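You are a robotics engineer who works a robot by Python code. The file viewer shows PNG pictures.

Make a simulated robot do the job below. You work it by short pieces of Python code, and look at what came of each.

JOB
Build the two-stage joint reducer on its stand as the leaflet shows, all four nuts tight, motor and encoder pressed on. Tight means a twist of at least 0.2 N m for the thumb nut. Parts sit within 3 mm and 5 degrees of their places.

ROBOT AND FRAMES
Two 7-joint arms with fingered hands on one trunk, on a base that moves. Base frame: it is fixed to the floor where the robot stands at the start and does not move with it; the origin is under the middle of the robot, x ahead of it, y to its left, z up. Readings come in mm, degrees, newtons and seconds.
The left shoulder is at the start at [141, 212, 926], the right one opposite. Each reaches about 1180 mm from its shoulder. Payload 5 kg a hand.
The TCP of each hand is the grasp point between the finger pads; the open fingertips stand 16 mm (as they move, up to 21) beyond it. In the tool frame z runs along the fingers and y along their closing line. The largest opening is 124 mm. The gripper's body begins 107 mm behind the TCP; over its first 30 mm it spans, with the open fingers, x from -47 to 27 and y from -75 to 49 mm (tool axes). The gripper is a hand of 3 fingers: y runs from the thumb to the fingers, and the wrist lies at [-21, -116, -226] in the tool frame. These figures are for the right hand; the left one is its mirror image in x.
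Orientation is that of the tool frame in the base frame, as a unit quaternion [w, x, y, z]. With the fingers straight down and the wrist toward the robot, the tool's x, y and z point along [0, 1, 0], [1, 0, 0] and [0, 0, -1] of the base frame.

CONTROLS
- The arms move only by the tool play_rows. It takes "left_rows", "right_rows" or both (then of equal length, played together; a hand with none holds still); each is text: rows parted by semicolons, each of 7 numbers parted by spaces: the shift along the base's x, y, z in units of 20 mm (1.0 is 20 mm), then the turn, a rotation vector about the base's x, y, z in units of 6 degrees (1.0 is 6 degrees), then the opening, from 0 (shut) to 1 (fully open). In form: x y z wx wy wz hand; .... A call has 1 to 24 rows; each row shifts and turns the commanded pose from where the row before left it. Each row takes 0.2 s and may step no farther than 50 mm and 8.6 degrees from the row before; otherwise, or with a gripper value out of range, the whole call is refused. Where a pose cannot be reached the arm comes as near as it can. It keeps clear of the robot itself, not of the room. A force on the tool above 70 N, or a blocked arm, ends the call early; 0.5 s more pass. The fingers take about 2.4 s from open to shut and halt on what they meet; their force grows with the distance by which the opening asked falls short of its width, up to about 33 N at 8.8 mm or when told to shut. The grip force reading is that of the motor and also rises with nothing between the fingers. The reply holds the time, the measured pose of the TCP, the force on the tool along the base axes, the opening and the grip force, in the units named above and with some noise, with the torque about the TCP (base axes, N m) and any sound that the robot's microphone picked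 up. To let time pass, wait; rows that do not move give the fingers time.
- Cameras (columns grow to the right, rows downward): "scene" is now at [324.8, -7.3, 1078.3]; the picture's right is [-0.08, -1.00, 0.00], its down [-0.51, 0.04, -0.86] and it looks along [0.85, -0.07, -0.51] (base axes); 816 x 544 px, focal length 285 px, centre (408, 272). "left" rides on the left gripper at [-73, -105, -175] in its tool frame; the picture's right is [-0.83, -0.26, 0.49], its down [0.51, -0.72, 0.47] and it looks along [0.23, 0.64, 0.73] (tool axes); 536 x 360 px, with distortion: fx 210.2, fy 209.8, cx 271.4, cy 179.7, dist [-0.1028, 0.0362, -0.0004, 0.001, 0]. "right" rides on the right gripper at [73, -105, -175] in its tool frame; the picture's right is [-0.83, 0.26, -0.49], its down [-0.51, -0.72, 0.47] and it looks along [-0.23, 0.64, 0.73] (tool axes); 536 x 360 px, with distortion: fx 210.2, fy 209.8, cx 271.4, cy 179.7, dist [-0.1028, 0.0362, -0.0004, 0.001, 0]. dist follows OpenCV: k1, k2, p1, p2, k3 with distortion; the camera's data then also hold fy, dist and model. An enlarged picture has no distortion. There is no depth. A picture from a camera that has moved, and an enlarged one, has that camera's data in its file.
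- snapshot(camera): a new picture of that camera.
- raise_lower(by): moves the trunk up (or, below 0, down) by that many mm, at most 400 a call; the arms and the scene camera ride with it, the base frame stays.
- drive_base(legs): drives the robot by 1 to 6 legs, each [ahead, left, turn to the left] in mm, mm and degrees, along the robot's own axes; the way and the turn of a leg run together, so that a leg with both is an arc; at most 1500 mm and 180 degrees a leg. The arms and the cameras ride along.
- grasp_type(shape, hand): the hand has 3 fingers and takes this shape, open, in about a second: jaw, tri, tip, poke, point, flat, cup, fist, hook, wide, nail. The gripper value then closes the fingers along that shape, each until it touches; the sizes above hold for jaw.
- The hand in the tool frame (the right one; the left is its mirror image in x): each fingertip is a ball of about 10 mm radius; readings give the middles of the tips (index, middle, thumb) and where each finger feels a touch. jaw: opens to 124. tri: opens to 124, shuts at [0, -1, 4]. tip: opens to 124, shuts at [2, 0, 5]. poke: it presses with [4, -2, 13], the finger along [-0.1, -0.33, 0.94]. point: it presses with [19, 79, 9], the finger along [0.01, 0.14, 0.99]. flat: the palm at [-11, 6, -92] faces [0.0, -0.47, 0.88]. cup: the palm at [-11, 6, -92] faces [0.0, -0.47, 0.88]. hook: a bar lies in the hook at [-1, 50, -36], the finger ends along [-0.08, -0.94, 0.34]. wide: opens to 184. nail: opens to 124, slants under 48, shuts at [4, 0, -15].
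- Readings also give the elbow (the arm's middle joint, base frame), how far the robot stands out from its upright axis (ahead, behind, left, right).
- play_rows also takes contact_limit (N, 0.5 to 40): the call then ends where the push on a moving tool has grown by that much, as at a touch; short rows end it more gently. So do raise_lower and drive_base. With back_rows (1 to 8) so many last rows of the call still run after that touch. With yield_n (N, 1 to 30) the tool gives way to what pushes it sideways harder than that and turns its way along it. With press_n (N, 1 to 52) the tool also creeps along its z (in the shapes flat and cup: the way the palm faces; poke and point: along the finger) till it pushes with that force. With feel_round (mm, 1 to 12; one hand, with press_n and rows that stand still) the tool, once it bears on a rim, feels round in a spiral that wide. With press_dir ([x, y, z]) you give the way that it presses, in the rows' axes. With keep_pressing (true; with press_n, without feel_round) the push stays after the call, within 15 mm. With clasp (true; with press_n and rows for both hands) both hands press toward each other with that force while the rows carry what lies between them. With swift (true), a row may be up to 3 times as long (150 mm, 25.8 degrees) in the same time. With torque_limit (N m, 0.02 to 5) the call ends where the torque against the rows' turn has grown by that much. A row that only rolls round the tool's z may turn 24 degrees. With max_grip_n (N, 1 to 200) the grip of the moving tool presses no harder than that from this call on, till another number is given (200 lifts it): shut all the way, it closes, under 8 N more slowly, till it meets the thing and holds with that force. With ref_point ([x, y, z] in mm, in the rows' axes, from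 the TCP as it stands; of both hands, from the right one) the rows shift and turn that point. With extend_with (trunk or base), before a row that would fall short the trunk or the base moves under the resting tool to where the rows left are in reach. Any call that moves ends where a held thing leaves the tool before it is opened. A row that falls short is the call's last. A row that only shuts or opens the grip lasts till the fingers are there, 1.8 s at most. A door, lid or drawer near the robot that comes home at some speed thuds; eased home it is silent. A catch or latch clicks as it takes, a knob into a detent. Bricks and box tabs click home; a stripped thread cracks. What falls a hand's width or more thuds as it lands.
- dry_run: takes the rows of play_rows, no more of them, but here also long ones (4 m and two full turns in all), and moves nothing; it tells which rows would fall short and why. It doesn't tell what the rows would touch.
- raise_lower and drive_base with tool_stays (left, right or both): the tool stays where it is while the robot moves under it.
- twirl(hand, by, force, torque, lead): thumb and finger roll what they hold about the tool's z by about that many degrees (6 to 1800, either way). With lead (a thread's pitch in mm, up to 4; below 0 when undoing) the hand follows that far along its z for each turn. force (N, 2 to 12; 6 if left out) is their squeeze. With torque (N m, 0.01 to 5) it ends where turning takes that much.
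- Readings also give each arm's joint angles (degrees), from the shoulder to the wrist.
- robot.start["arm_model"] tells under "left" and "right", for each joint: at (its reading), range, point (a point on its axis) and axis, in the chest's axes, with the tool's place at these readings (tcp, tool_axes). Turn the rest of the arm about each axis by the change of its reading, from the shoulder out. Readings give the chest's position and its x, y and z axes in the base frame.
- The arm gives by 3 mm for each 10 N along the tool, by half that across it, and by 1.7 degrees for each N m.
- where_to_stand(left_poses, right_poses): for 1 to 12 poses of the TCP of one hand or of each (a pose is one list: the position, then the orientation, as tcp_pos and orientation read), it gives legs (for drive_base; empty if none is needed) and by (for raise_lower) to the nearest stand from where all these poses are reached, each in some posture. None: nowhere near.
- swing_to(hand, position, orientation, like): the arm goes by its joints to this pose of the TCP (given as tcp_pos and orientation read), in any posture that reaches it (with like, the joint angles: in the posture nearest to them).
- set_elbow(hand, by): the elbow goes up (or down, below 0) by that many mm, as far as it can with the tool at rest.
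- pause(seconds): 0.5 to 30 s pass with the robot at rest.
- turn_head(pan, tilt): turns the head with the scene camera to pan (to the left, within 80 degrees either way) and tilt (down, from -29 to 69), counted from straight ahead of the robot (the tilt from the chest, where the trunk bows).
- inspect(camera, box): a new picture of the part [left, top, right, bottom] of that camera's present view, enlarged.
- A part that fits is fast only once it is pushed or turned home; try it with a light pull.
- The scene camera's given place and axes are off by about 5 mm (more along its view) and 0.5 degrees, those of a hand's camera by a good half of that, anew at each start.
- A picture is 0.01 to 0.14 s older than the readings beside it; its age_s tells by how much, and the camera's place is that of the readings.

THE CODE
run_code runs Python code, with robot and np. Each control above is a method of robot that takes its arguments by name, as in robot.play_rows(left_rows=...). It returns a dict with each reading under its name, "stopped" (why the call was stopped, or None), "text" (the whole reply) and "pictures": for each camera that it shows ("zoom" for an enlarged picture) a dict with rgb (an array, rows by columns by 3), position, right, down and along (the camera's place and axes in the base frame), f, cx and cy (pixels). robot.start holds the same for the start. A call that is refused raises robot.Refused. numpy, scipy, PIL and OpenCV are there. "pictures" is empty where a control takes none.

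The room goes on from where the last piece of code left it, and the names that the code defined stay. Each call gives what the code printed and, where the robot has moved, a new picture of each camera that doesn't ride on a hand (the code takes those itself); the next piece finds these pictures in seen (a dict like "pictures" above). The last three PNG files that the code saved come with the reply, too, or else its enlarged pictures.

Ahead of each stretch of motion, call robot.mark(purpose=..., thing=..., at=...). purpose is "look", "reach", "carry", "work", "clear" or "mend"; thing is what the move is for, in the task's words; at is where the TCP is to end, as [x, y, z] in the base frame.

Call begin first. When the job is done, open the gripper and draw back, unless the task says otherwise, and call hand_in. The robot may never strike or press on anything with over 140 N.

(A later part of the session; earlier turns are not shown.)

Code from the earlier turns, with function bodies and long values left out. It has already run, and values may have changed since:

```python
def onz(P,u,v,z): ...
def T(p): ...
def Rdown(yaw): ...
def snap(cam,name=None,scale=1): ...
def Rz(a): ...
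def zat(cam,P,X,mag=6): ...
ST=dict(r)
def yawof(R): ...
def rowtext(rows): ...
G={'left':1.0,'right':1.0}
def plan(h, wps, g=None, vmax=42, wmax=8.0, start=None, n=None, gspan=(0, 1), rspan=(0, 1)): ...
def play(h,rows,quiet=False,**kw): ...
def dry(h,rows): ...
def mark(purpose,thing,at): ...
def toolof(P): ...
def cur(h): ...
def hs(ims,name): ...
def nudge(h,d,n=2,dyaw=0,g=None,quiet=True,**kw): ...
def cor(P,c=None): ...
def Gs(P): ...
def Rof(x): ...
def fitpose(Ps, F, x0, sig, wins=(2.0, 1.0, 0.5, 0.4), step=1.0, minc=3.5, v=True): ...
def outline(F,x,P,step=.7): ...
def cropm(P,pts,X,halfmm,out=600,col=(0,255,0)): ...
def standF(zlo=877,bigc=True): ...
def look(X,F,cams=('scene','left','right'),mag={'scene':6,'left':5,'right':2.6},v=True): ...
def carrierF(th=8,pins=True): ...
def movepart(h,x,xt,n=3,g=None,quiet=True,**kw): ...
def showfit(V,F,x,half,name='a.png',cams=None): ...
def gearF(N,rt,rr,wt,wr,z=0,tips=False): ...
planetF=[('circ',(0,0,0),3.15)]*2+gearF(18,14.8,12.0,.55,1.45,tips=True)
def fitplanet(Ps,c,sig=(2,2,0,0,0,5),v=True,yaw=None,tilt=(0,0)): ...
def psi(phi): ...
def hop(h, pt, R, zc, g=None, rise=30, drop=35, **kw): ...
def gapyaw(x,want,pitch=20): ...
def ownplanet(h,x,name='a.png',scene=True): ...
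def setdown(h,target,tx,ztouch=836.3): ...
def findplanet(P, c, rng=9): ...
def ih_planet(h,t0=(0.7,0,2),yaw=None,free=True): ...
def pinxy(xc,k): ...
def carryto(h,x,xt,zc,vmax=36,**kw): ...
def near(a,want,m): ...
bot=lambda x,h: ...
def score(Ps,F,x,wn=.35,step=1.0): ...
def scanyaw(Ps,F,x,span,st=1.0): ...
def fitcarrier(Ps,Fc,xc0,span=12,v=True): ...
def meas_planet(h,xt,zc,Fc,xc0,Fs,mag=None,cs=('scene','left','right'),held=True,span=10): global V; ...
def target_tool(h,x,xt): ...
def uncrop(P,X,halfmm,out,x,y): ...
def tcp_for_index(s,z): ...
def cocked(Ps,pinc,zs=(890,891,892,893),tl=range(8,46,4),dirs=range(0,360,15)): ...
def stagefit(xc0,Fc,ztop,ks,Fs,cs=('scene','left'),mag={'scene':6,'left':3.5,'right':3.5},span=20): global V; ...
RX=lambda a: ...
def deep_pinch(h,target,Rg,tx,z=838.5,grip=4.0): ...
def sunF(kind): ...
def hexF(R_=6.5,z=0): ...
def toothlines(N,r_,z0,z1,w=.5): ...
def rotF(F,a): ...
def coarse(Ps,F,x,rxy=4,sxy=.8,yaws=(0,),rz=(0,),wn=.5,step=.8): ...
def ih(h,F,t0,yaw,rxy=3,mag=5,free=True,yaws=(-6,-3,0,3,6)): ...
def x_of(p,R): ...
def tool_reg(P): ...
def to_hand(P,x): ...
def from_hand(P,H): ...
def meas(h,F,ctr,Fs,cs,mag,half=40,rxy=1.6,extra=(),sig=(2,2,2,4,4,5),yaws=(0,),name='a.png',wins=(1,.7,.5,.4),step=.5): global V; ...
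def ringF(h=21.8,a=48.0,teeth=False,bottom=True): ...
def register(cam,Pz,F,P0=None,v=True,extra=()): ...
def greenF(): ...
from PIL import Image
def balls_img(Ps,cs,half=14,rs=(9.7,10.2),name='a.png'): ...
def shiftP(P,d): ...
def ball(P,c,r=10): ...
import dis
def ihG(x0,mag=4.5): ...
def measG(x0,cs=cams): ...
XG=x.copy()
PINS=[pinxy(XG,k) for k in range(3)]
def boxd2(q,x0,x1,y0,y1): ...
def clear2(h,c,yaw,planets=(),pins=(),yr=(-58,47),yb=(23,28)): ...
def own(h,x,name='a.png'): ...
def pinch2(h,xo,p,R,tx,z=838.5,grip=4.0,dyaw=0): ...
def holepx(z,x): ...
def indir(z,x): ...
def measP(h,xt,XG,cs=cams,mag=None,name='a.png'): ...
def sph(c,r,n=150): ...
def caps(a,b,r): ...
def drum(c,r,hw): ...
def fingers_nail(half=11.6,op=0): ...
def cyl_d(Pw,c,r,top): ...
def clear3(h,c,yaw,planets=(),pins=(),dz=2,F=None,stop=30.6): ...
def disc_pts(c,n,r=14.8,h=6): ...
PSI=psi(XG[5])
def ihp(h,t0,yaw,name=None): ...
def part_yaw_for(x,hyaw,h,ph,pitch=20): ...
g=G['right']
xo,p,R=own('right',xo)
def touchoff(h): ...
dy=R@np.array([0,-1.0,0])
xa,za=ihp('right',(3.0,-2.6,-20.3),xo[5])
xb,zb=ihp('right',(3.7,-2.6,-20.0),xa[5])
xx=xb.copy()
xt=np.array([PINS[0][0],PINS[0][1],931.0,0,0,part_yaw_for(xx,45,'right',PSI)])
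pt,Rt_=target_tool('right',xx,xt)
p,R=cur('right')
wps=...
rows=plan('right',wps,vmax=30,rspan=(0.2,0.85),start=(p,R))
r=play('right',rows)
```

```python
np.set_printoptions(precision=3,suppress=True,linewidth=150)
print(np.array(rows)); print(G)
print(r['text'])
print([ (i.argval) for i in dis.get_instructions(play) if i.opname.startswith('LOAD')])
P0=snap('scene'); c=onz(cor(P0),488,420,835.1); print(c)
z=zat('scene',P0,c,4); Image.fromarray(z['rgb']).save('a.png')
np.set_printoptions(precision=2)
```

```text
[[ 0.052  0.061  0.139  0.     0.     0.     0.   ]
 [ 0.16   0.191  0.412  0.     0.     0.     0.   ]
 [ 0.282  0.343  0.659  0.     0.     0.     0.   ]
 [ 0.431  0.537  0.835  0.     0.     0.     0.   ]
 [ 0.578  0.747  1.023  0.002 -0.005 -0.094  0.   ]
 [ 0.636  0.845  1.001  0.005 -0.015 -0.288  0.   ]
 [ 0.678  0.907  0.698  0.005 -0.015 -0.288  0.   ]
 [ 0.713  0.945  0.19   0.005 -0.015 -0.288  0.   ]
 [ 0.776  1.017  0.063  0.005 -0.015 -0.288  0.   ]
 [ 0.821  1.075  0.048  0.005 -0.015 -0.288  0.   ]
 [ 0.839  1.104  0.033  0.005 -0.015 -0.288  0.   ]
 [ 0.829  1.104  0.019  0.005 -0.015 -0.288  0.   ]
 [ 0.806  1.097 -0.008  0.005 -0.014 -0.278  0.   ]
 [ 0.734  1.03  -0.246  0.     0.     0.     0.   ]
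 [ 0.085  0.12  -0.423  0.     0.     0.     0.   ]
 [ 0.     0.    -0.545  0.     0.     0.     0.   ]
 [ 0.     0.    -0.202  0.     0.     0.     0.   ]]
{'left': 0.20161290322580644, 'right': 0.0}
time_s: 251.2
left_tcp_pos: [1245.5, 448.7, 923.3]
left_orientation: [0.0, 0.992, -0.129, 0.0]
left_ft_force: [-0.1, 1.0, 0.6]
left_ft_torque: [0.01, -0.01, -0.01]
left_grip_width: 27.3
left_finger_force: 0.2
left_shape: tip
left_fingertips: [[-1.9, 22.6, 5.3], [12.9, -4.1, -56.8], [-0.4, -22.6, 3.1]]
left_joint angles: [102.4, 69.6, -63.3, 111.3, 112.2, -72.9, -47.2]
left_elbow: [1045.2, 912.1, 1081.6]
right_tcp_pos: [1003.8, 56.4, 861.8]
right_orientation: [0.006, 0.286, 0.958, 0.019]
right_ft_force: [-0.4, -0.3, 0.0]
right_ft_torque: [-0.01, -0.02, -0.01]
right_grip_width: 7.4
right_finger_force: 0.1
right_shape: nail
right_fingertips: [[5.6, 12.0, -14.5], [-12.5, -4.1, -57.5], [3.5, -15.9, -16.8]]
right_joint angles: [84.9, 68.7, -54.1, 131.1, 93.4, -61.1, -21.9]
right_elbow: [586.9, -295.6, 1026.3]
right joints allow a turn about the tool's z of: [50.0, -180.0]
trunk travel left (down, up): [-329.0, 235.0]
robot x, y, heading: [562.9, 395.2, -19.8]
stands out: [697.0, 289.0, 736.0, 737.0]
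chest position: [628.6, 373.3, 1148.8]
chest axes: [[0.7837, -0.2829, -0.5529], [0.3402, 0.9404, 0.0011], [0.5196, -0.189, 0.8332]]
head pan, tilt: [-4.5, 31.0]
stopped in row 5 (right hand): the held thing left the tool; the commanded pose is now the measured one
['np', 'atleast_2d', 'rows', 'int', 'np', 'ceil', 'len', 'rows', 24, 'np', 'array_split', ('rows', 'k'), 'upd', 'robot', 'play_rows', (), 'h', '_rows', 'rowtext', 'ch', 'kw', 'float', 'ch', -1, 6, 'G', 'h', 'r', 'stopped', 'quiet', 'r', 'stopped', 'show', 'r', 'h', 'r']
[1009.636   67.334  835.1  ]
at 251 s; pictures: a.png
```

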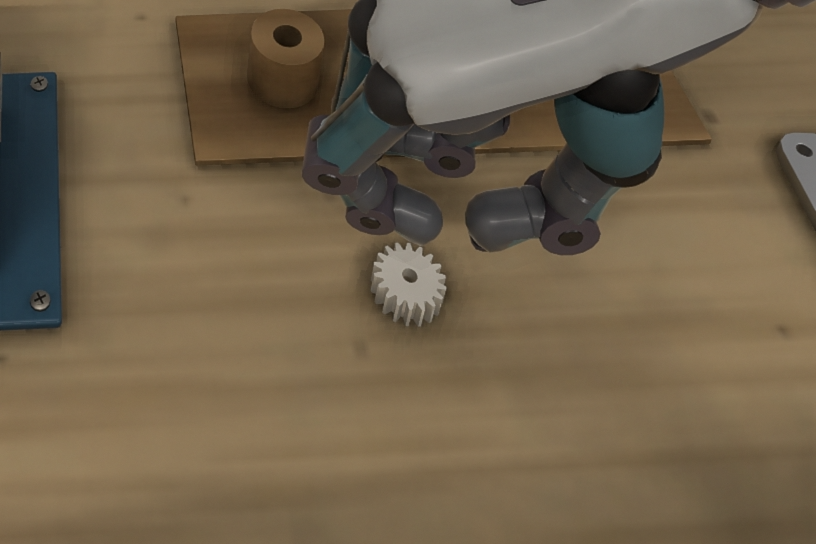

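```python
def firstrot(rows): return [i+1 for i,w in enumerate(np.array(rows)[:,3:6]) if np.abs(w).max()>1e-4][:1],len(rows)
p_=np.array([881.8,-56.5,831.5]); pt_=np.array([1165.44,267.9,911.15])
w_=[(p_+np.array([25,-8,25.]),None),(np.array([1000,-10,915.]),None),(np.array([1100,130,941.]),None),(np.r_[pt_[:2]-np.array([12,28]),941],None),(np.r_[pt_[:2],933],None),(pt_,Rdown(43.8))]
r2=plan('right',w_,vmax=36,rspan=(0.3,0.85),start=(p_,Rdown(59.3))); print(firstrot(r2)); print(np.array(r2)[4:10])
p_=np.array([808.,-302.6,863.5]); pt_=np.array([1123.5,256.67,934.53]); bow=50
a=p_+(pt_-p_)*0.3; b=p_+(pt_-p_)*0.68
e=(pt_-p_)[:2]/np.linalg.norm((pt_-p_)[:2]); nrm=np.array([e[1],-e[0]])
w_=[(np.r_[p_[:2]+e*8,p_[2]+35],None),(np.r_[a[:2]+nrm*bow,945],None),(np.r_[b[:2]+nrm*bow,960],None),(np.r_[pt_[:2]-e*35+nrm*15,960],None),(np.r_[pt_[:2],953],None),(pt_,Rdown(-15.1))]
r1=plan('right',w_,vmax=48,rspan=(0.5,0.9),start=(p_,Rdown(-1))); print(firstrot(r1)); print(np.array(r1)[8:15])
print(rowtext(rows))
dis.dis(rowtext)
```

```text
([8], 21)
[[ 1.07  0.39  0.79  0.    0.    0.    0.  ]
 [ 1.27  0.8   0.84  0.    0.    0.    0.  ]
 [ 1.22  0.96  0.66  0.    0.    0.    0.  ]
 [ 1.09  0.95  0.42  0.    0.   -0.19  0.  ]
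 [ 1.02  1.12  0.36  0.    0.   -0.3   0.  ]
 [ 0.96  1.29  0.31  0.    0.   -0.3   0.  ]]
([13], 24)
[[ 1.33  1.58  0.22  0.    0.    0.    0.  ]
 [ 1.11  1.57  0.19  0.    0.    0.    0.  ]
 [ 1.07  1.65  0.17  0.    0.    0.    0.  ]
 [ 1.01  1.71  0.15  0.    0.    0.    0.  ]
 [ 0.95  1.76  0.12  0.    0.   -0.33  0.  ]
 [ 0.88  1.79  0.08  0.    0.   -0.33  0.  ]
 [ 0.79  1.8   0.03  0.    0.   -0.33  0.  ]]
0.0520 0.0612 0.1390 0.0000 0.0000 0.0000 0.0000; 0.1603 0.1909 0.4116 0.0000 0.0000 0.0000 0.0000; 0.2824 0.3433 0.6591 0.0000 0.0000 0.0000 0.0000; 0.4314 0.5374 0.8353 0.0000 0.0000 0.0000 0.0000; 0.5780 0.7469 1.0234 0.0016 -0.0047 -0.0937 0.0000; 0.6362 0.8453 1.0011 0.0050 -0.0145 -0.2884 0.0000; 0.6781 0.9068 0.6982 0.0050 -0.0145 -0.2884 0.0000; 0.7132 0.9445 0.1895 0.0050 -0.0145 -0.2884 0.0000; 0.7756 1.0171 0.0635 0.0050 -0.0145 -0.2884 0.0000; 0.8211 1.0751 0.0484 0.0050 -0.0145 -0.2884 0.0000; 0.8387 1.1041 0.0335 0.0050 -0.0145 -0.2884 0.0000; 0.8286 1.1040 0.0187 0.0050 -0.0145 -0.2884 0.0000; 0.8061 1.0974 -0.0077 0.0048 -0.0140 -0.2775 0.0000; 0.7343 1.0303 -0.2463 0.0000 0.0000 0.0000 0.0000; 0.0846 0.1196 -0.4230 0.0000 0.0000 0.0000 0.0000; 0.0000 0.0000 -0.5454 0.0000 0.0000 0.0000 0.0000; 0.0000 0.0000 -0.2019 0.0000 0.0000 0.0000 0.0000
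 10           RESUME                   0
              LOAD_CONST               1 ('; ')
              LOAD_ATTR                1 (join + NULL|self)
              LOAD_CONST               2 (<code object <genexpr> at 0x7f895633b3f0, file "code22", line 10>)
              MAKE_FUNCTION
              LOAD_FAST                0 (rows)
              GET_ITER
              CALL                     0
              CALL                     1
              RETURN_VALUE

Disassembly of <code object <genexpr> at 0x7f895633b3f0, file "code22", line 10>:
  10           RETURN_GENERATOR
               POP_TOP
       L1:     RESUME                   0
               LOAD_FAST                0 (.0)
               GET_ITER
       L2:     FOR_ITER                29 (to L3)
               STORE_FAST               1 (row)
               LOAD_CONST               0 (' ')
               LOAD_ATTR                1 (join + NULL|self)
               LOAD_CONST               1 (<code object <genexpr> at 0x7f89563f6830, file "code22", line 10>)
               MAKE_FUNCTION
               LOAD_FAST                1 (row)
               GET_ITER
               CALL                     0
               CALL                     1
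               YIELD_VALUE              0
               RESUME                   5
               POP_TOP
               JUMP_BACKWARD           31 (to L2)
       L3:     END_FOR
               POP_TOP
               RETURN_CONST             2 (None)

  --   L4:     CALL_INTRINSIC_1         3 (INTRINSIC_STOPITERATION_ERROR)
               RERAISE                  1
ExceptionTable:
  L1 to L4 -> L4 [0] lasti

Disassembly of <code object <genexpr> at 0x7f89563f6830, file "code22", line 10>:
  10           RETURN_GENERATOR
               POP_TOP
       L1:     RESUME                   0
               LOAD_FAST                0 (.0)
               GET_ITER
       L2:     FOR_ITER                10 (to L3)
               STORE_FAST               1 (v)
               LOAD_CONST               0 ('%.4f')
               LOAD_FAST                1 (v)
               BINARY_OP                6 (%)
               YIELD_VALUE              0
               RESUME                   5
               POP_TOP
               JUMP_BACKWARD           12 (to L2)
       L3:     END_FOR
               POP_TOP
               RETURN_CONST             1 (None)

  --   L4:     CALL_INTRINSIC_1         3 (INTRINSIC_STOPITERATION_ERROR)
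               RERAISE                  1
ExceptionTable:
  L1 to L4 -> L4 [0] lasti
at 251 s; pictures: none, as the robot has not moved
```

```python
cc=findplanet(z,c,8); xs=fitplanet([z],np.r_[cc[:2],835.1]); print(xs,T(xs[:3]))
P1=snap('right'); zr=zat('right',P1,xs[:3],4); tp,Rt=toolof(P1)
xp=xs.copy(); xp[:2]+=[-1.8,-1.5]
hs([cropm(z,outline(planetF,xs,z,1),xs[:3],40,600),cropm(zr,outline(planetF,xp,zr,1),xp[:3],40,600)],'a.png')
yw=near(45-(PSI-xp[5]),48,20); print(yw)
```

```text
fit [1008.27   67.68  835.1     0.      0.      3.62] [('scene', 270, 293)]
[1008.27   67.68  835.1     0.      0.      3.62] [921.81 414.07 835.1 ]
53.574036536305755
at 251 s; pictures: a.png
```

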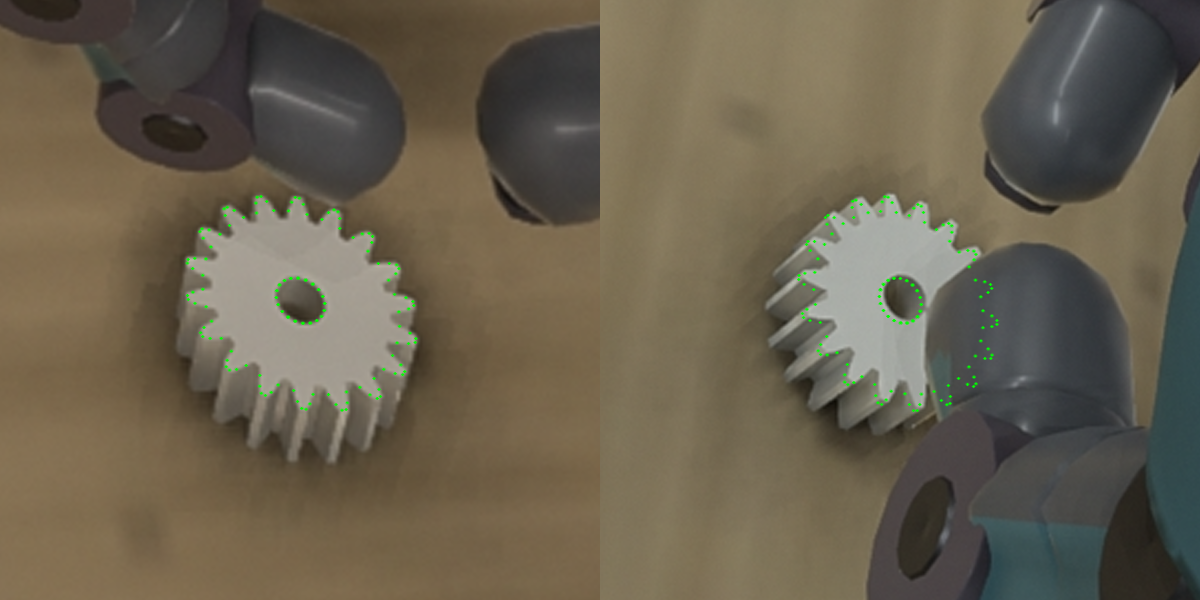

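```python
NP=np.array([3.2,-3.0,-20.3])
Rg=Rdown(yw)@RX(-2.8)
tg=xp[:3]+np.array([0.3,0.1,0])-Rg@NP
mark('mend','planet gear',list(tg))
rows=plan('right',[(tg+np.array([0,0,12.]),Rg)],g=33/124,n=5,start=(tp,Rt),gspan=(0,0.3))
rows[:,6]=33/124
r=play('right',rows,quiet=True)
xo,p,R=own('right',xp)
g=G['right']
d=xo[:3]-R@NP-p; print(d); d[2]+=2.0
r=play('right',[[*(d*f/20),0,0,0,g] for f in (0.35,0.4,0.25)])
xo,p,R=own('right',xo)
```

```text
planet [1006.91   66.13  835.1     0.      0.      3.56] in tool [ 3.88 -4.53 -8.72] yaw rel 9.868923041632726
[ -1.16  -0.37 -11.64]
t 253.8 stop: None | pos [1010.7   64.2  818.3] yaw 53.6 z [0.028, 0.039, -0.999] F [-0.1, 0.1, 0.1] T [0.03, -0.02, -0.01] w 31.7 gf 0.0
   tips [[4.4, 27.5, -14.1], [-12.5, -4.1, -57.5], [3.2, -26.7, -16.2]] joints [80.9, 67.8, -56.1, 130.8, 86.5, -56.8, -18.9]
   > right joints allow a turn about the tool's z of: [50.0, -180.0]
planet [1006.7    64.86  835.1     0.      0.      3.62] in tool [  3.18  -2.43 -17.99] yaw rel 9.855378906588356
at 254 s; pictures: scene, a.png
```

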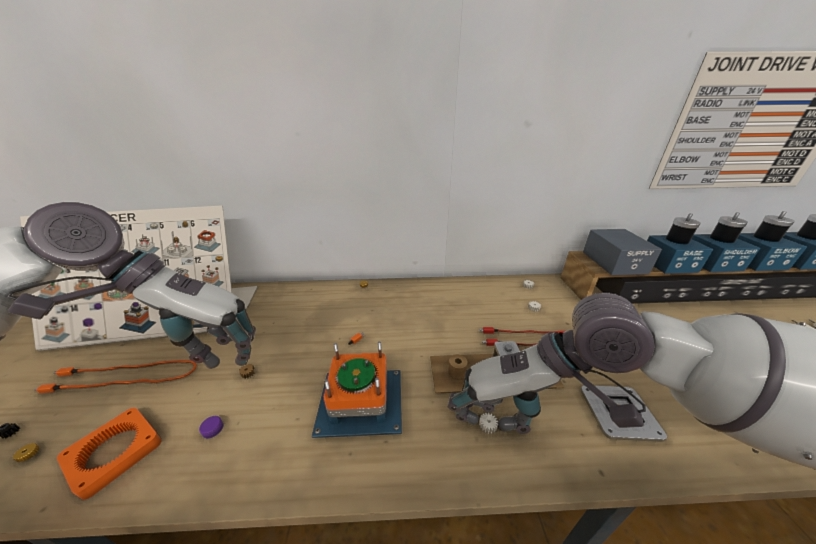

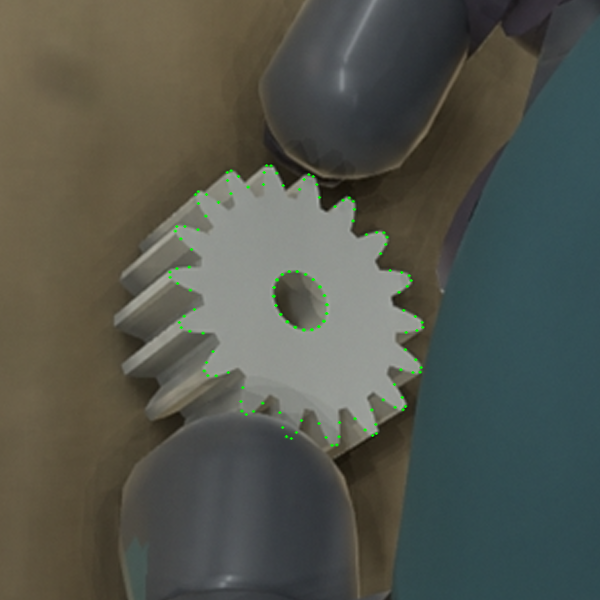

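```python
r=play('right',[[0,0,-0.1,0,0,0,g],[0,0,0,0,0,0,g],[0,0,0,0,0,0,g]],press_n=4); touchoff('right')
g2=21/124
r=play('right',[[0,0,0,0,0,0,g2]]*3,press_n=4,max_grip_n=12); touchoff('right')
xa,za=ihp('right',(3.2,-2.6,-20.5),xo[5])
Image.fromarray(cropm(za,outline(planetF,xa,za,1),xa[:3],30,700)).save('a.png')
```

```text
t 254.9 stop: None | pos [1011.8   65.4  814.6] yaw 53.7 z [0.027, 0.037, -0.999] F [-0.2, -0.3, 3.5] T [-0.02, 0.05, 0.0] w 33.0 gf 0.1
   tips [[3.8, 26.8, -14.2], [-12.5, -4.1, -57.5], [0.7, -27.3, -17.3]] joints [80.6, 67.7, -56.2, 130.7, 86.2, -56.7, -19.0]
   > left_mean force: [0.32, -0.03, -0.08]
   > right_mean force: [-0.39, -0.85, 4.95]
   > right_touch: [[9.3, 20.8, -3.6], -, [2.0, -28.2, -6.1]]
   > right joints allow a turn about the tool's z of: [50.0, -180.0]
touch-tip idx [ 5.5 -6.  10.6] thumb [ 1.3 -0.9 11.2] gf 0.1 w 33.0 tips [  3.8  26.8 -14.2] [  0.7 -27.3 -17.3]
t 256.4 stop: None | pos [1011.8   65.2  814.1] yaw 53.7 z [0.027, 0.037, -0.999] F [0.9, -1.4, 3.8] T [-0.02, 0.01, 0.04] w 21.2 gf 5.0
   tips [[5.4, 18.7, -15.3], [-12.3, -3.4, -65.6], [3.5, -22.4, -16.6]] joints [80.6, 67.7, -56.2, 130.7, 86.3, -56.7, -19.0]
   > left_mean force: [0.0, -0.19, -0.1]
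   > right_mean force: [-0.08, -0.31, 2.9]
   > right_touch: [[4.6, 11.9, -14.5], -, [3.4, -16.2, -14.3]]
   > right joints allow a turn about the tool's z of: [50.0, -180.0]
touch-tip idx [-0.8 -6.8  0.8] thumb [-0.1  6.2  2.3] gf 5.0 w 21.2 tips [  5.4  18.7 -15.3] [  3.5 -22.4 -16.6]
  fit [1006.71   65.18  834.34   -0.03   -0.23    4.9 ] [('right', 222, 233)]
in tool [  3.27  -2.39 -20.85] yaw rel 11.3
at 256 s; pictures: scene, a.png
```

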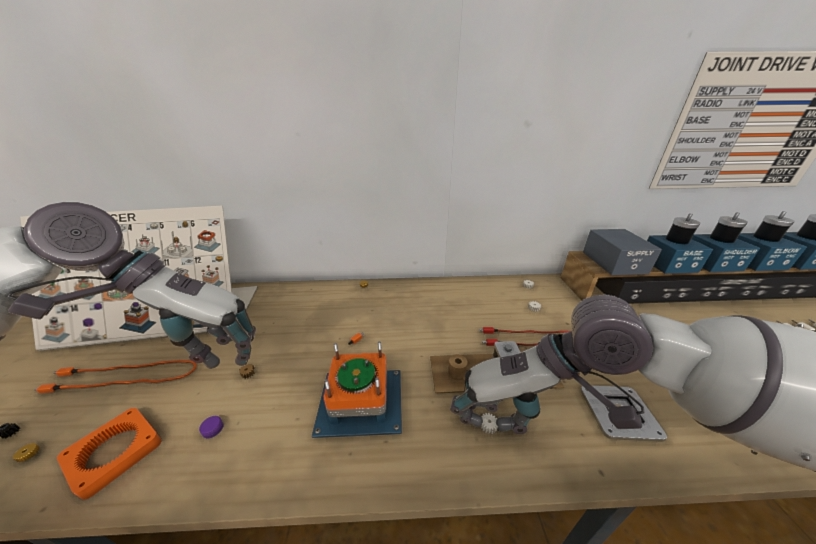

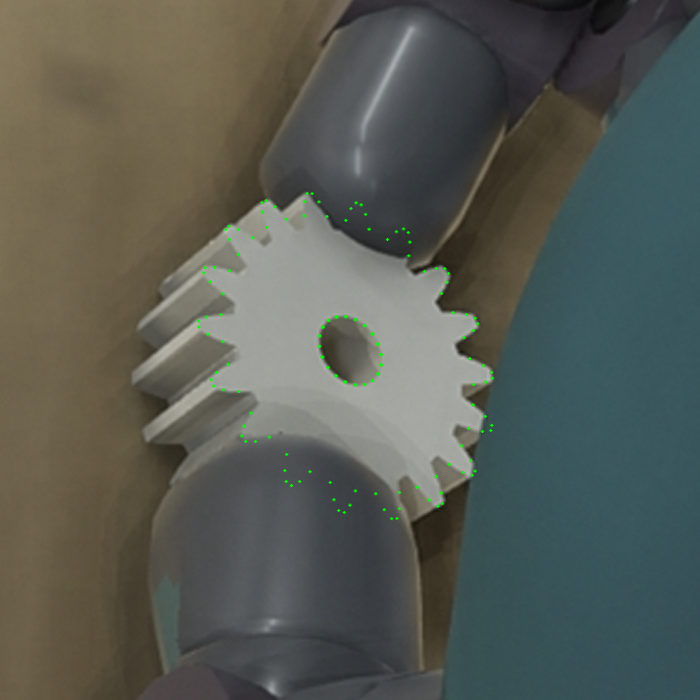

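```python
mark('carry','planet gear',[PINS[0][0],PINS[0][1],897])
xx=xa.copy(); xx[3:5]=0
xt=np.array([PINS[0][0],PINS[0][1],931.0,0,0,part_yaw_for(xx,45,'right',PSI)])
pt,Rt_=target_tool('right',xx,xt); print(pt,yawof(Rt_),Rt_[:,2])
p,R=cur('right')
rows=plan('right',[(p+np.array([0,0,14.]),None),(p+np.array([22,28,45.]),Rt_)],vmax=11,rspan=(0.2,1.0),start=(p,R)); print(len(rows))
r=play('right',rows,max_grip_n=200); touchoff('right')
if r['stopped'] is None:
    xb,zb=ihp('right',(3.3,-2.4,-20.8),xt[5])
    Image.fromarray(cropm(zb,outline(planetF,xb,zb,1),xb[:3],30,700)).save('a.png')
```

```text
[1163.56  269.52  910.27] 43.77956428665044 [ 0.03  0.03 -1.  ]
9
t 258.7 stop: None | pos [1032.    92.3  858.2] yaw 43.7 z [0.033, 0.032, -0.999] F [-0.6, -0.2, 0.1] T [0.0, -0.03, 0.0] w 20.5 gf 1.7
   tips [[4.9, 18.9, -13.7], [-14.2, -4.3, -64.2], [2.9, -22.7, -15.9]] joints [84.5, 63.4, -54.5, 134.0, 77.3, -61.4, 0.6]
   > right_touch: [[3.5, 12.0, -14.2], -, [2.3, -13.7, -15.8]]
   > right joints allow a turn about the tool's z of: [40.0, -200.0]
touch-tip idx [-1.4 -6.9 -0.5] thumb [-0.6  9.   0.1] gf 1.7 w 20.5 tips [  4.9  18.9 -13.7] [  2.9 -22.7 -15.9]
  fit [1027.27   94.93  877.28   -0.11   -0.13   -5.5 ] [('right', 239, 248)]
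in tool [  3.23  -2.6  -20.08] yaw rel 10.8
at 259 s; pictures: scene, a.png
```

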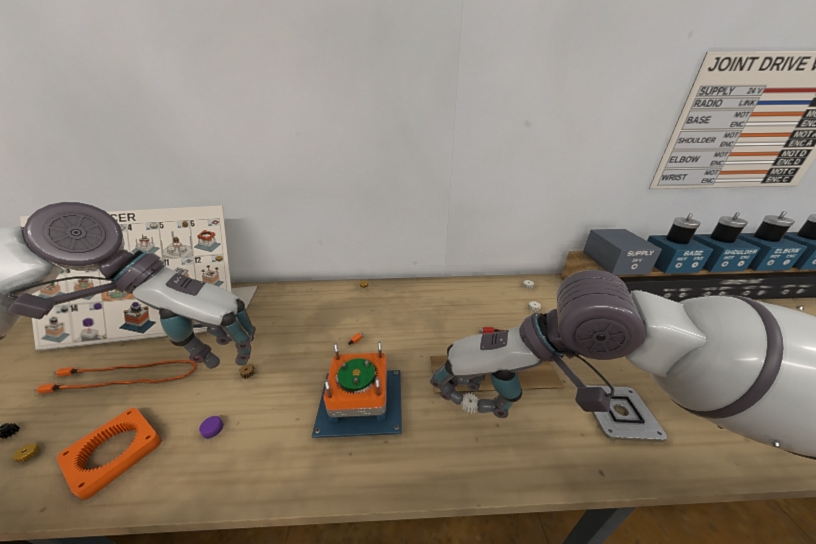

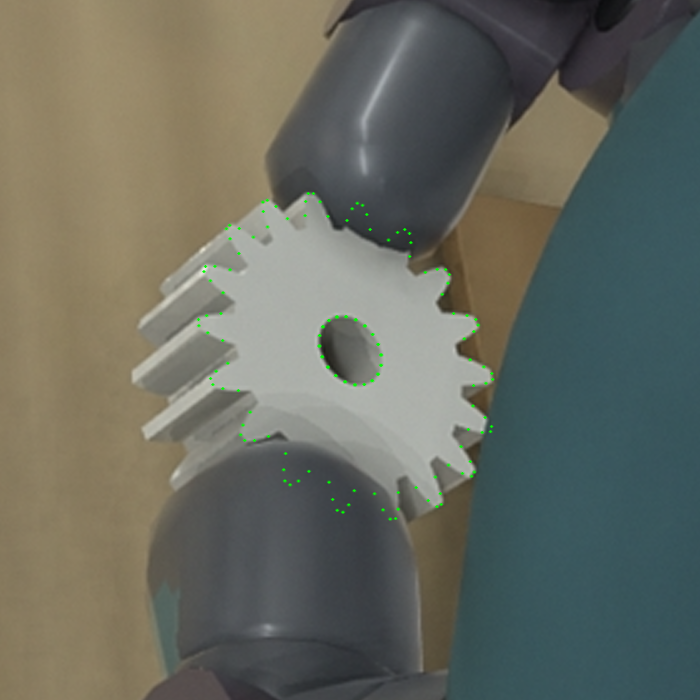

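```python
p,R=cur('right')
rows=plan('right',[(np.array([1055,120,900.]),None),(np.array([1095,165,938.]),R)],vmax=19,start=(p,R)); print(len(rows),dry('right',rows))
r=play('right',rows); touchoff('right')
if r['stopped'] is None:
    xb,zb=ihp('right',(3.3,-2.4,-20.3),xt[5])
    Image.fromarray(cropm(zb,outline(planetF,xb,zb,1),xb[:3],30,700)).save('a.png')
```

```text
9 True
t 261.0 stop: None | pos [1095.8  162.1  938.8] yaw 43.8 z [0.032, 0.03, -0.999] F [-0.3, 0.2, 0.0] T [0.0, 0.01, -0.01] w 21.6 gf 5.2
   tips [[4.6, 18.9, -14.5], [-12.7, -3.7, -61.0], [3.0, -23.0, -17.1]] joints [96.2, 48.4, -55.1, 129.3, 77.2, -72.7, 10.4]
   > right_touch: [[4.5, 11.7, -14.8], -, [3.3, -14.2, -16.4]]
   > right joints allow a turn about the tool's z of: [140.0, -200.0]
touch-tip idx [-0.1 -7.2 -0.3] thumb [0.3 8.8 0.7] gf 5.2 w 21.6 tips [  4.6  18.9 -14.5] [  3.  -23.  -17.1]
  fit [1091.93  163.57  960.01   -0.4     0.66   -5.85] [('right', 236, 242)]
in tool [  3.33  -2.81 -20.38] yaw rel 10.4
at 261 s; pictures: scene, a.png
```

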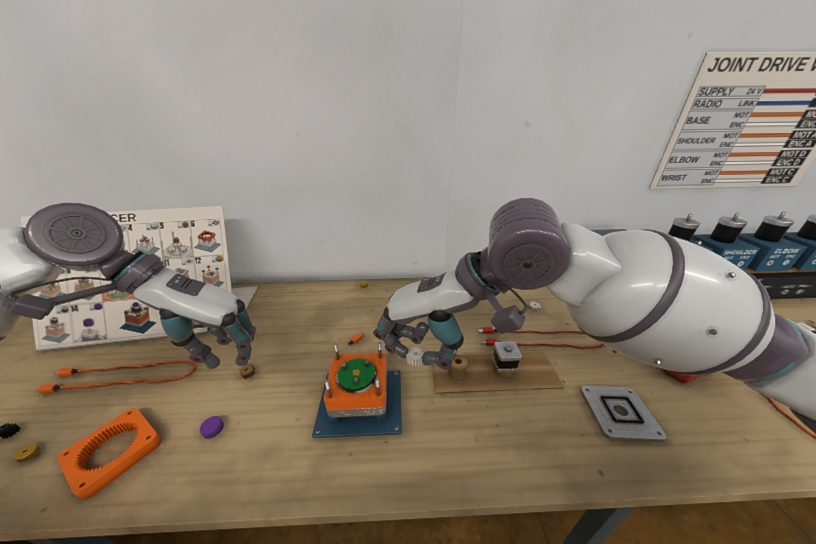

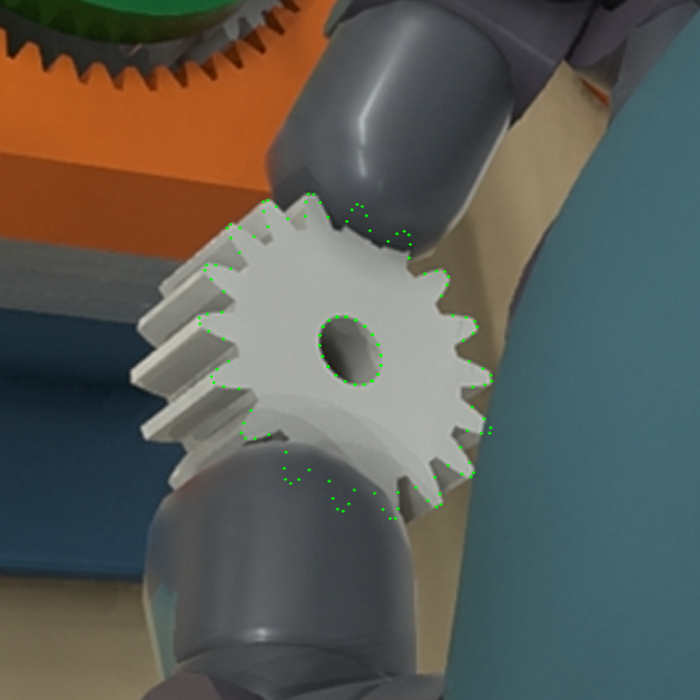

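```python
xx=xb.copy(); xx[3:5]*=0.5
xt=np.array([PINS[0][0],PINS[0][1],931.0,0,0,part_yaw_for(xx,45,'right',PSI)])
pt,Rt_=target_tool('right',xx,xt); p,R=cur('right')
rows=plan('right',[(np.r_[pt[:2]-np.array([14,22]),938],None),(np.r_[pt[:2],930],None),(pt,Rt_)],vmax=20,start=(p,R)); print(len(rows),pt,yawof(Rt_))
r=play('right',rows); touchoff('right')
if r['stopped'] is None:
    x,xg_=measP('right',xt,XG)
    print(pinxy(xg_,0))
```

```text
12 [1164.04  269.88  910.8 ] 44.632737375666046
t 263.8 stop: None | pos [1162.1  269.7  910.5] yaw 44.2 z [0.039, 0.036, -0.999] F [-1.3, 0.6, 0.3] T [0.03, -0.02, -0.02] w 21.7 gf 3.2
   tips [[5.0, 20.8, -14.5], [-11.6, -4.7, -65.0], [3.0, -23.0, -17.1]] joints [98.0, 32.8, -62.1, 121.8, 66.2, -73.6, 16.6]
   > right_touch: [[4.6, 12.3, -14.9], -, [2.7, -13.6, -16.5]]
   > right joints allow a turn about the tool's z of: [140.0, -200.0]
touch-tip idx [-0.4 -8.5 -0.4] thumb [-0.3  9.4  0.6] gf 3.2 w 21.7 tips [  5.   20.8 -14.5] [  3.  -23.  -17.1]
  reg scene [ 0.76 -0.16 -0.7   0.01 -0.   -0.1 ] screws [0.08, 0.05, 0.02] edges [(201, 228)]
  reg left [ 0.32 -0.48  3.19  0.06 -0.08 -0.08] screws [0.11, 0.3, 0.18] edges [(108, 227)]
  reg right [ 0.9   0.77  1.22 -0.02  0.16  0.  ] screws [0.1, 0.08, 0.04] edges [(95, 124)]
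  fit [1159.54  271.58  930.14    0.6    -0.7    -5.53] [('scene', 232, 243), ('left', 173, 238), ('right', 230, 238)]
carrier [1143.36  253.59  903.84   -0.05    0.18   45.27] planet [1159.54  271.58  930.14    0.6    -0.7    -5.53] bottom [1159.69  271.71  918.14]
[1159.16  269.54]
at 264 s; pictures: scene, a.png
```

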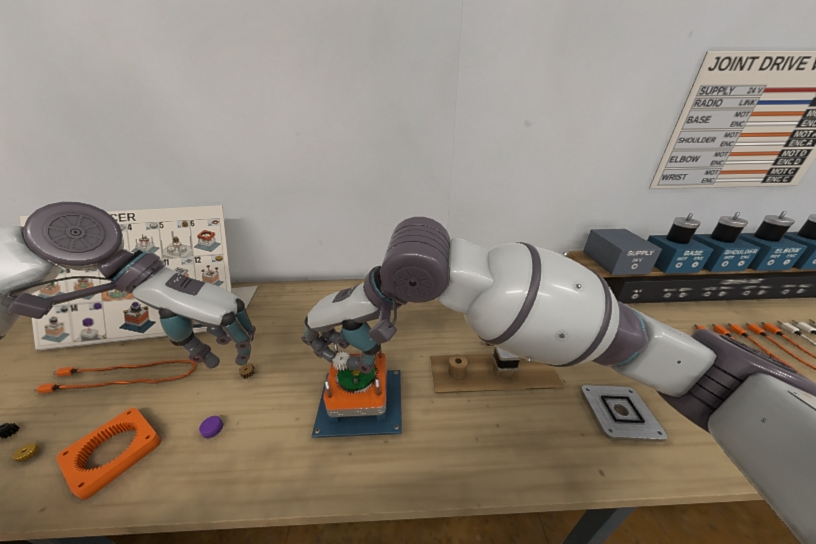

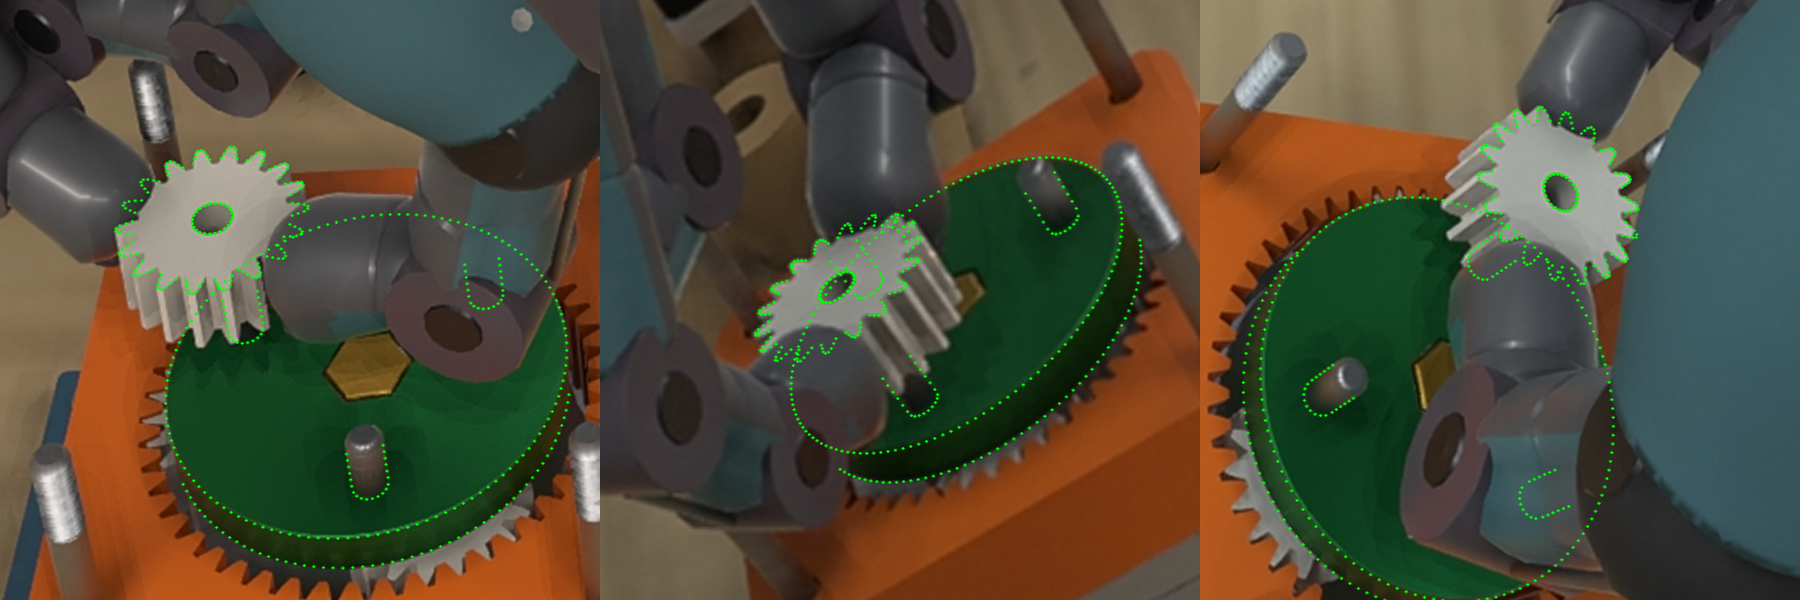

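```python
pk=(pinxy(xg_,0)+PINS[0])/2
d=np.r_[(pk-bot(x,12)[:2])*0.92,-1.5]
r=nudge('right',d,n=2,dyaw=xt[5]-x[5]); touchoff('right')
x1=x.copy(); x1[:3]+=d; x1[5]=xt[5]
x,xg_=measP('right',x1,XG); print(pinxy(xg_,0),pk)
```

```text
touch-tip idx [ 0.  -8.8 -0.1] thumb [0.5 8.7 1.4] gf 3.0 w 21.7 tips [  5.   20.8 -14.5] [  3.  -23.  -17.1]
  reg scene [ 0.84  0.13 -0.7   0.   -0.01 -0.1 ] screws [0.08, 0.05, 0.04] edges [(194, 217)]
  reg left [ 0.42 -0.54  2.98  0.06 -0.07 -0.07] screws [0.08, 0.28, 0.19] edges [(113, 220)]
  reg right [ 1.71 -0.07  0.96  0.03  0.09 -0.01] screws [0.08, 0.06, 0.04] edges [(104, 129)]
  fit [1159.63  269.89  928.75    0.59   -0.74   -4.64] [('scene', 229, 242), ('left', 171, 238), ('right', 228, 246)]
carrier [1143.4   253.58  903.8    -0.05    0.18   45.43] planet [1159.63  269.89  928.75    0.59   -0.74   -4.64] bottom [1159.79  270.01  916.75]
[1159.15  269.57] [1159.05  269.54]
at 265 s; pictures: scene, a.png
```

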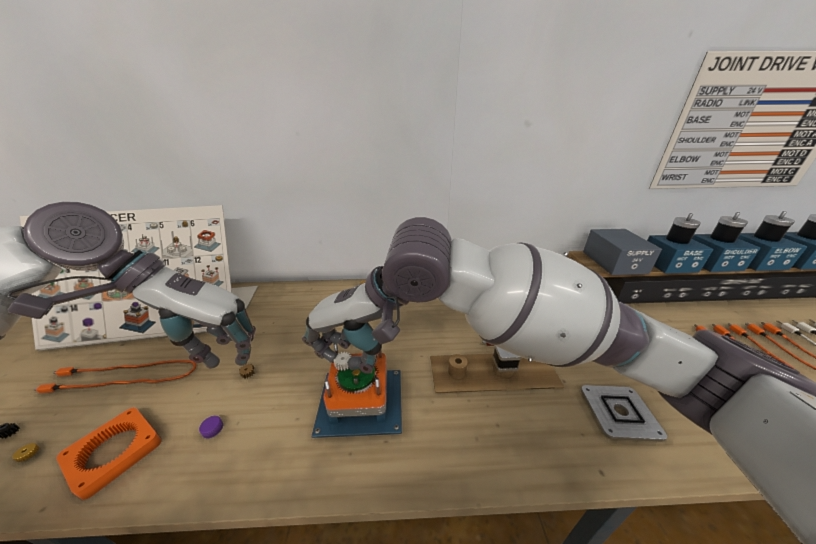

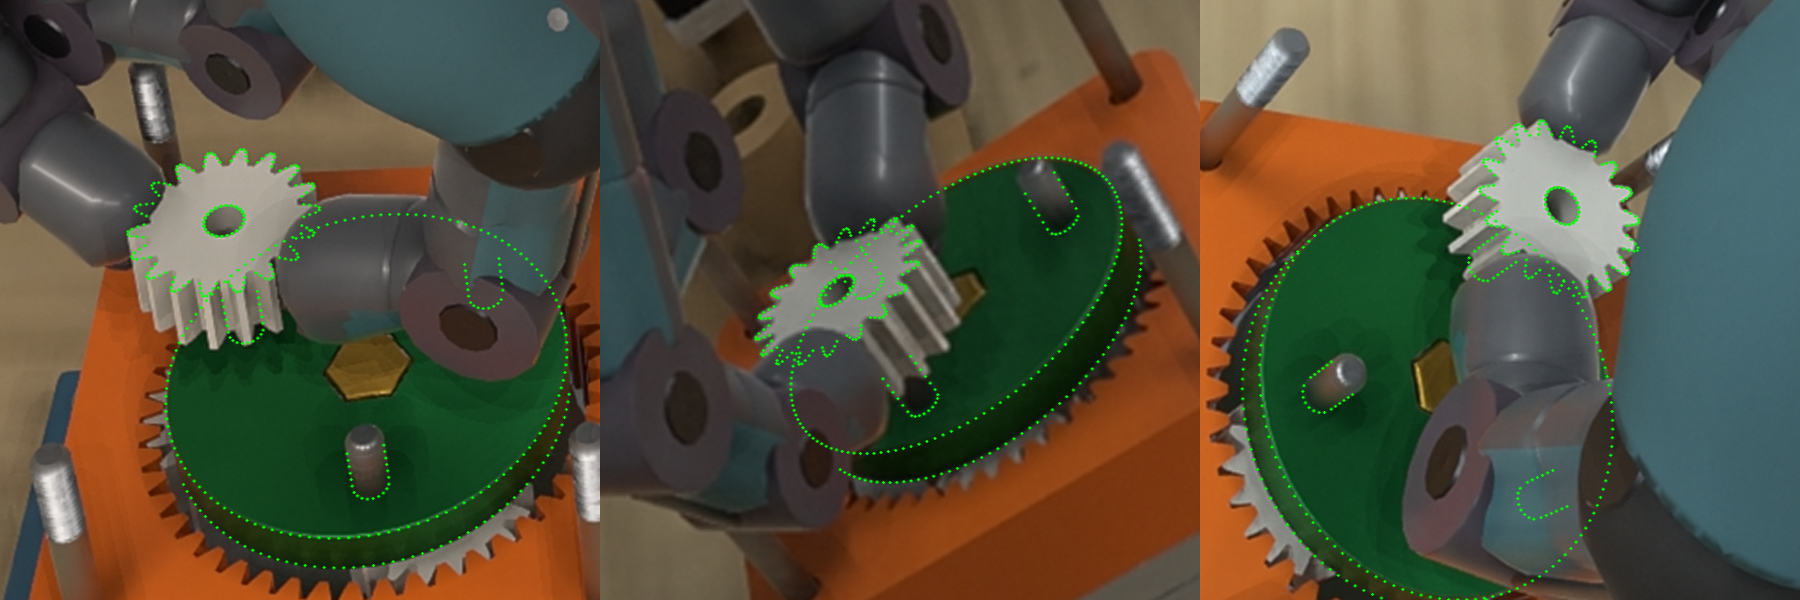

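```python
g=G['right']
rows=[[-0.65/20,-0.4/20,-1.2/20,0,0,0,g]]+[[0,0,-2.0/20,0,0,0,g]]*5
z0=ST['right_tcp_pos'][2]
r=play('right',rows,contact_limit=2); touchoff('right')
x1=x.copy(); x1[:2]=pk; x1[2]+=ST['right_tcp_pos'][2]-z0
x,xg_=measP('right',x1,XG); print(pinxy(xg_,0),pk)
```

```text
t 266.2 stop: stopped in row 5 (right hand): the force on the tool changed by as much as was asked; the commanded pose now lies on the row's line, as far along as the tool got | pos [1161.  266.  903.] yaw 45.1 z [0.041, 0.037, -0.998] F [0.1, 0.4, 0.1] T [-0.03, 0.0, 0.02] w 21.7 gf 3.5
   tips [[5.0, 20.8, -14.5], [-12.7, -4.1, -64.8], [3.0, -23.0, -17.1]] joints [97.3, 33.2, -62.2, 121.7, 66.4, -72.9, 15.1]
   > right_touch: [[5.4, 12.6, -14.7], -, [3.4, -13.6, -16.2]]
   > right joints allow a turn about the tool's z of: [140.0, -190.0]
   > stopped in row 5 (right hand): the force on the tool changed by as much as was asked; the commanded pose now lies on the row's line, as far along as the tool got
touch-tip idx [ 0.4 -8.2 -0.2] thumb [0.4 9.4 0.9] gf 3.5 w 21.7 tips [  5.   20.8 -14.5] [  3.  -23.  -17.1]
  reg scene [ 0.94  0.21 -0.75 -0.01 -0.   -0.1 ] screws [0.1, 0.05, 0.03] edges [(173, 201)]
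  reg left [ 0.68 -0.54  2.84  0.04 -0.09 -0.15] screws [0.1, 0.15, 0.11] edges [(82, 229)]
  reg right [ 0.79  0.15  1.96  0.    0.14 -0.03] screws [0.1, 0.07, 0.03] edges [(97, 125)]
  fit [1158.85  269.24  923.14    0.57   -0.81   -4.67] [('scene', 233, 246), ('left', 176, 238), ('right', 226, 240)]
carrier [1143.31  253.56  903.79   -0.05    0.18   45.58] planet [1158.85  269.24  923.14    0.57   -0.81   -4.67] bottom [1159.02  269.36  911.14]
[1159.02  269.6 ] [1159.05  269.54]
at 266 s; pictures: scene, a.png
```

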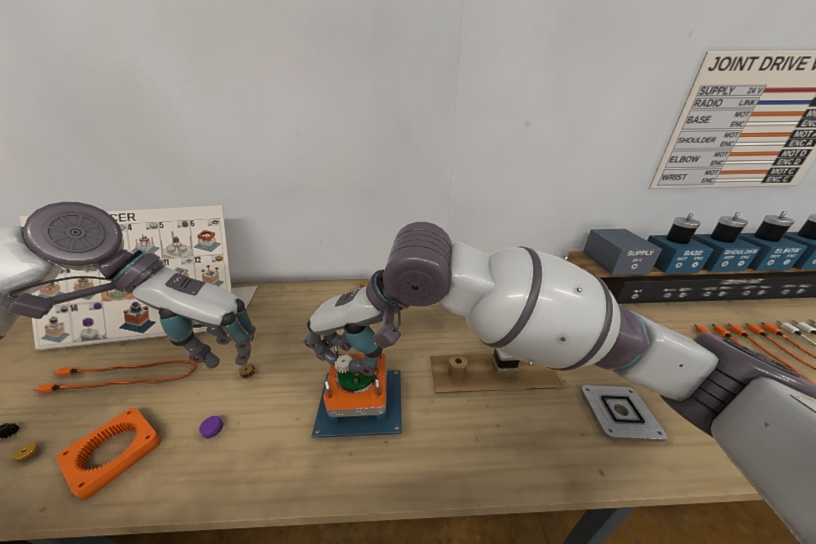

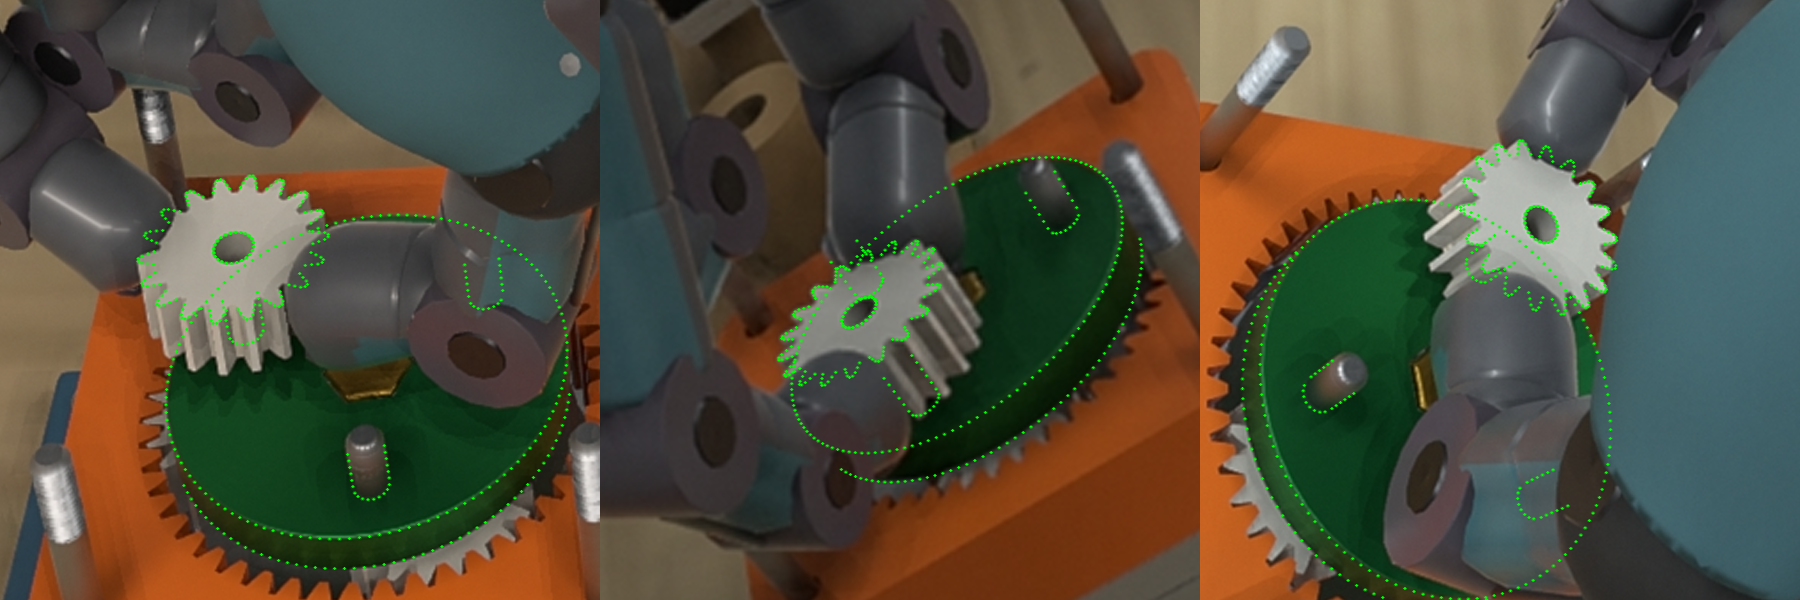

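```python
z0=ST['right_tcp_pos'][2]
r=play('right',[[0,0,-2.0/20,0,0,0,g]]*3,contact_limit=3); touchoff('right')
if z0-ST['right_tcp_pos'][2]>3.5:
    mark('clear','planet gear',[1162,268,940])
    go=31/124
    r=play('right',[[0,0,0,0,0,0,go]]*2+[[0,0,0.4,0,0,0,go],[0,0,0.9,0,0,0,go],[0,0,0.9,0,0,0,go]])
    x1=x.copy(); x1[2]=915.9
    x,xg_=measP('left',x1,XG,cs=('scene','left')); print(pinxy(xg_,0))
```

```text
t 267.2 stop: stopped in row 2 (right hand): the force on the tool changed by as much as was asked; the commanded pose now lies on the row's line, as far along as the tool got | pos [1161.   266.2  902.9] yaw 45.2 z [0.04, 0.035, -0.999] F [0.3, 0.0, 1.0] T [0.03, 0.0, 0.01] w 21.7 gf 2.8
   tips [[5.0, 20.8, -14.5], [-12.7, -4.1, -64.8], [3.0, -23.0, -17.1]] joints [97.3, 33.2, -62.1, 121.7, 66.3, -72.9, 15.1]
   > right_touch: [[5.2, 11.9, -15.3], [-17.2, 28.7, -26.6], [3.1, -14.2, -15.6]]
   > right joints allow a turn about the tool's z of: [140.0, -190.0]
   > stopped in row 2 (right hand): the force on the tool changed by as much as was asked; the commanded pose now lies on the row's line, as far along as the tool got
touch-tip idx [ 0.2 -8.9 -0.8] thumb [0.1 8.8 1.5] gf 2.8 w 21.7 tips [  5.   20.8 -14.5] [  3.  -23.  -17.1]
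at 267 s; pictures: scene
```

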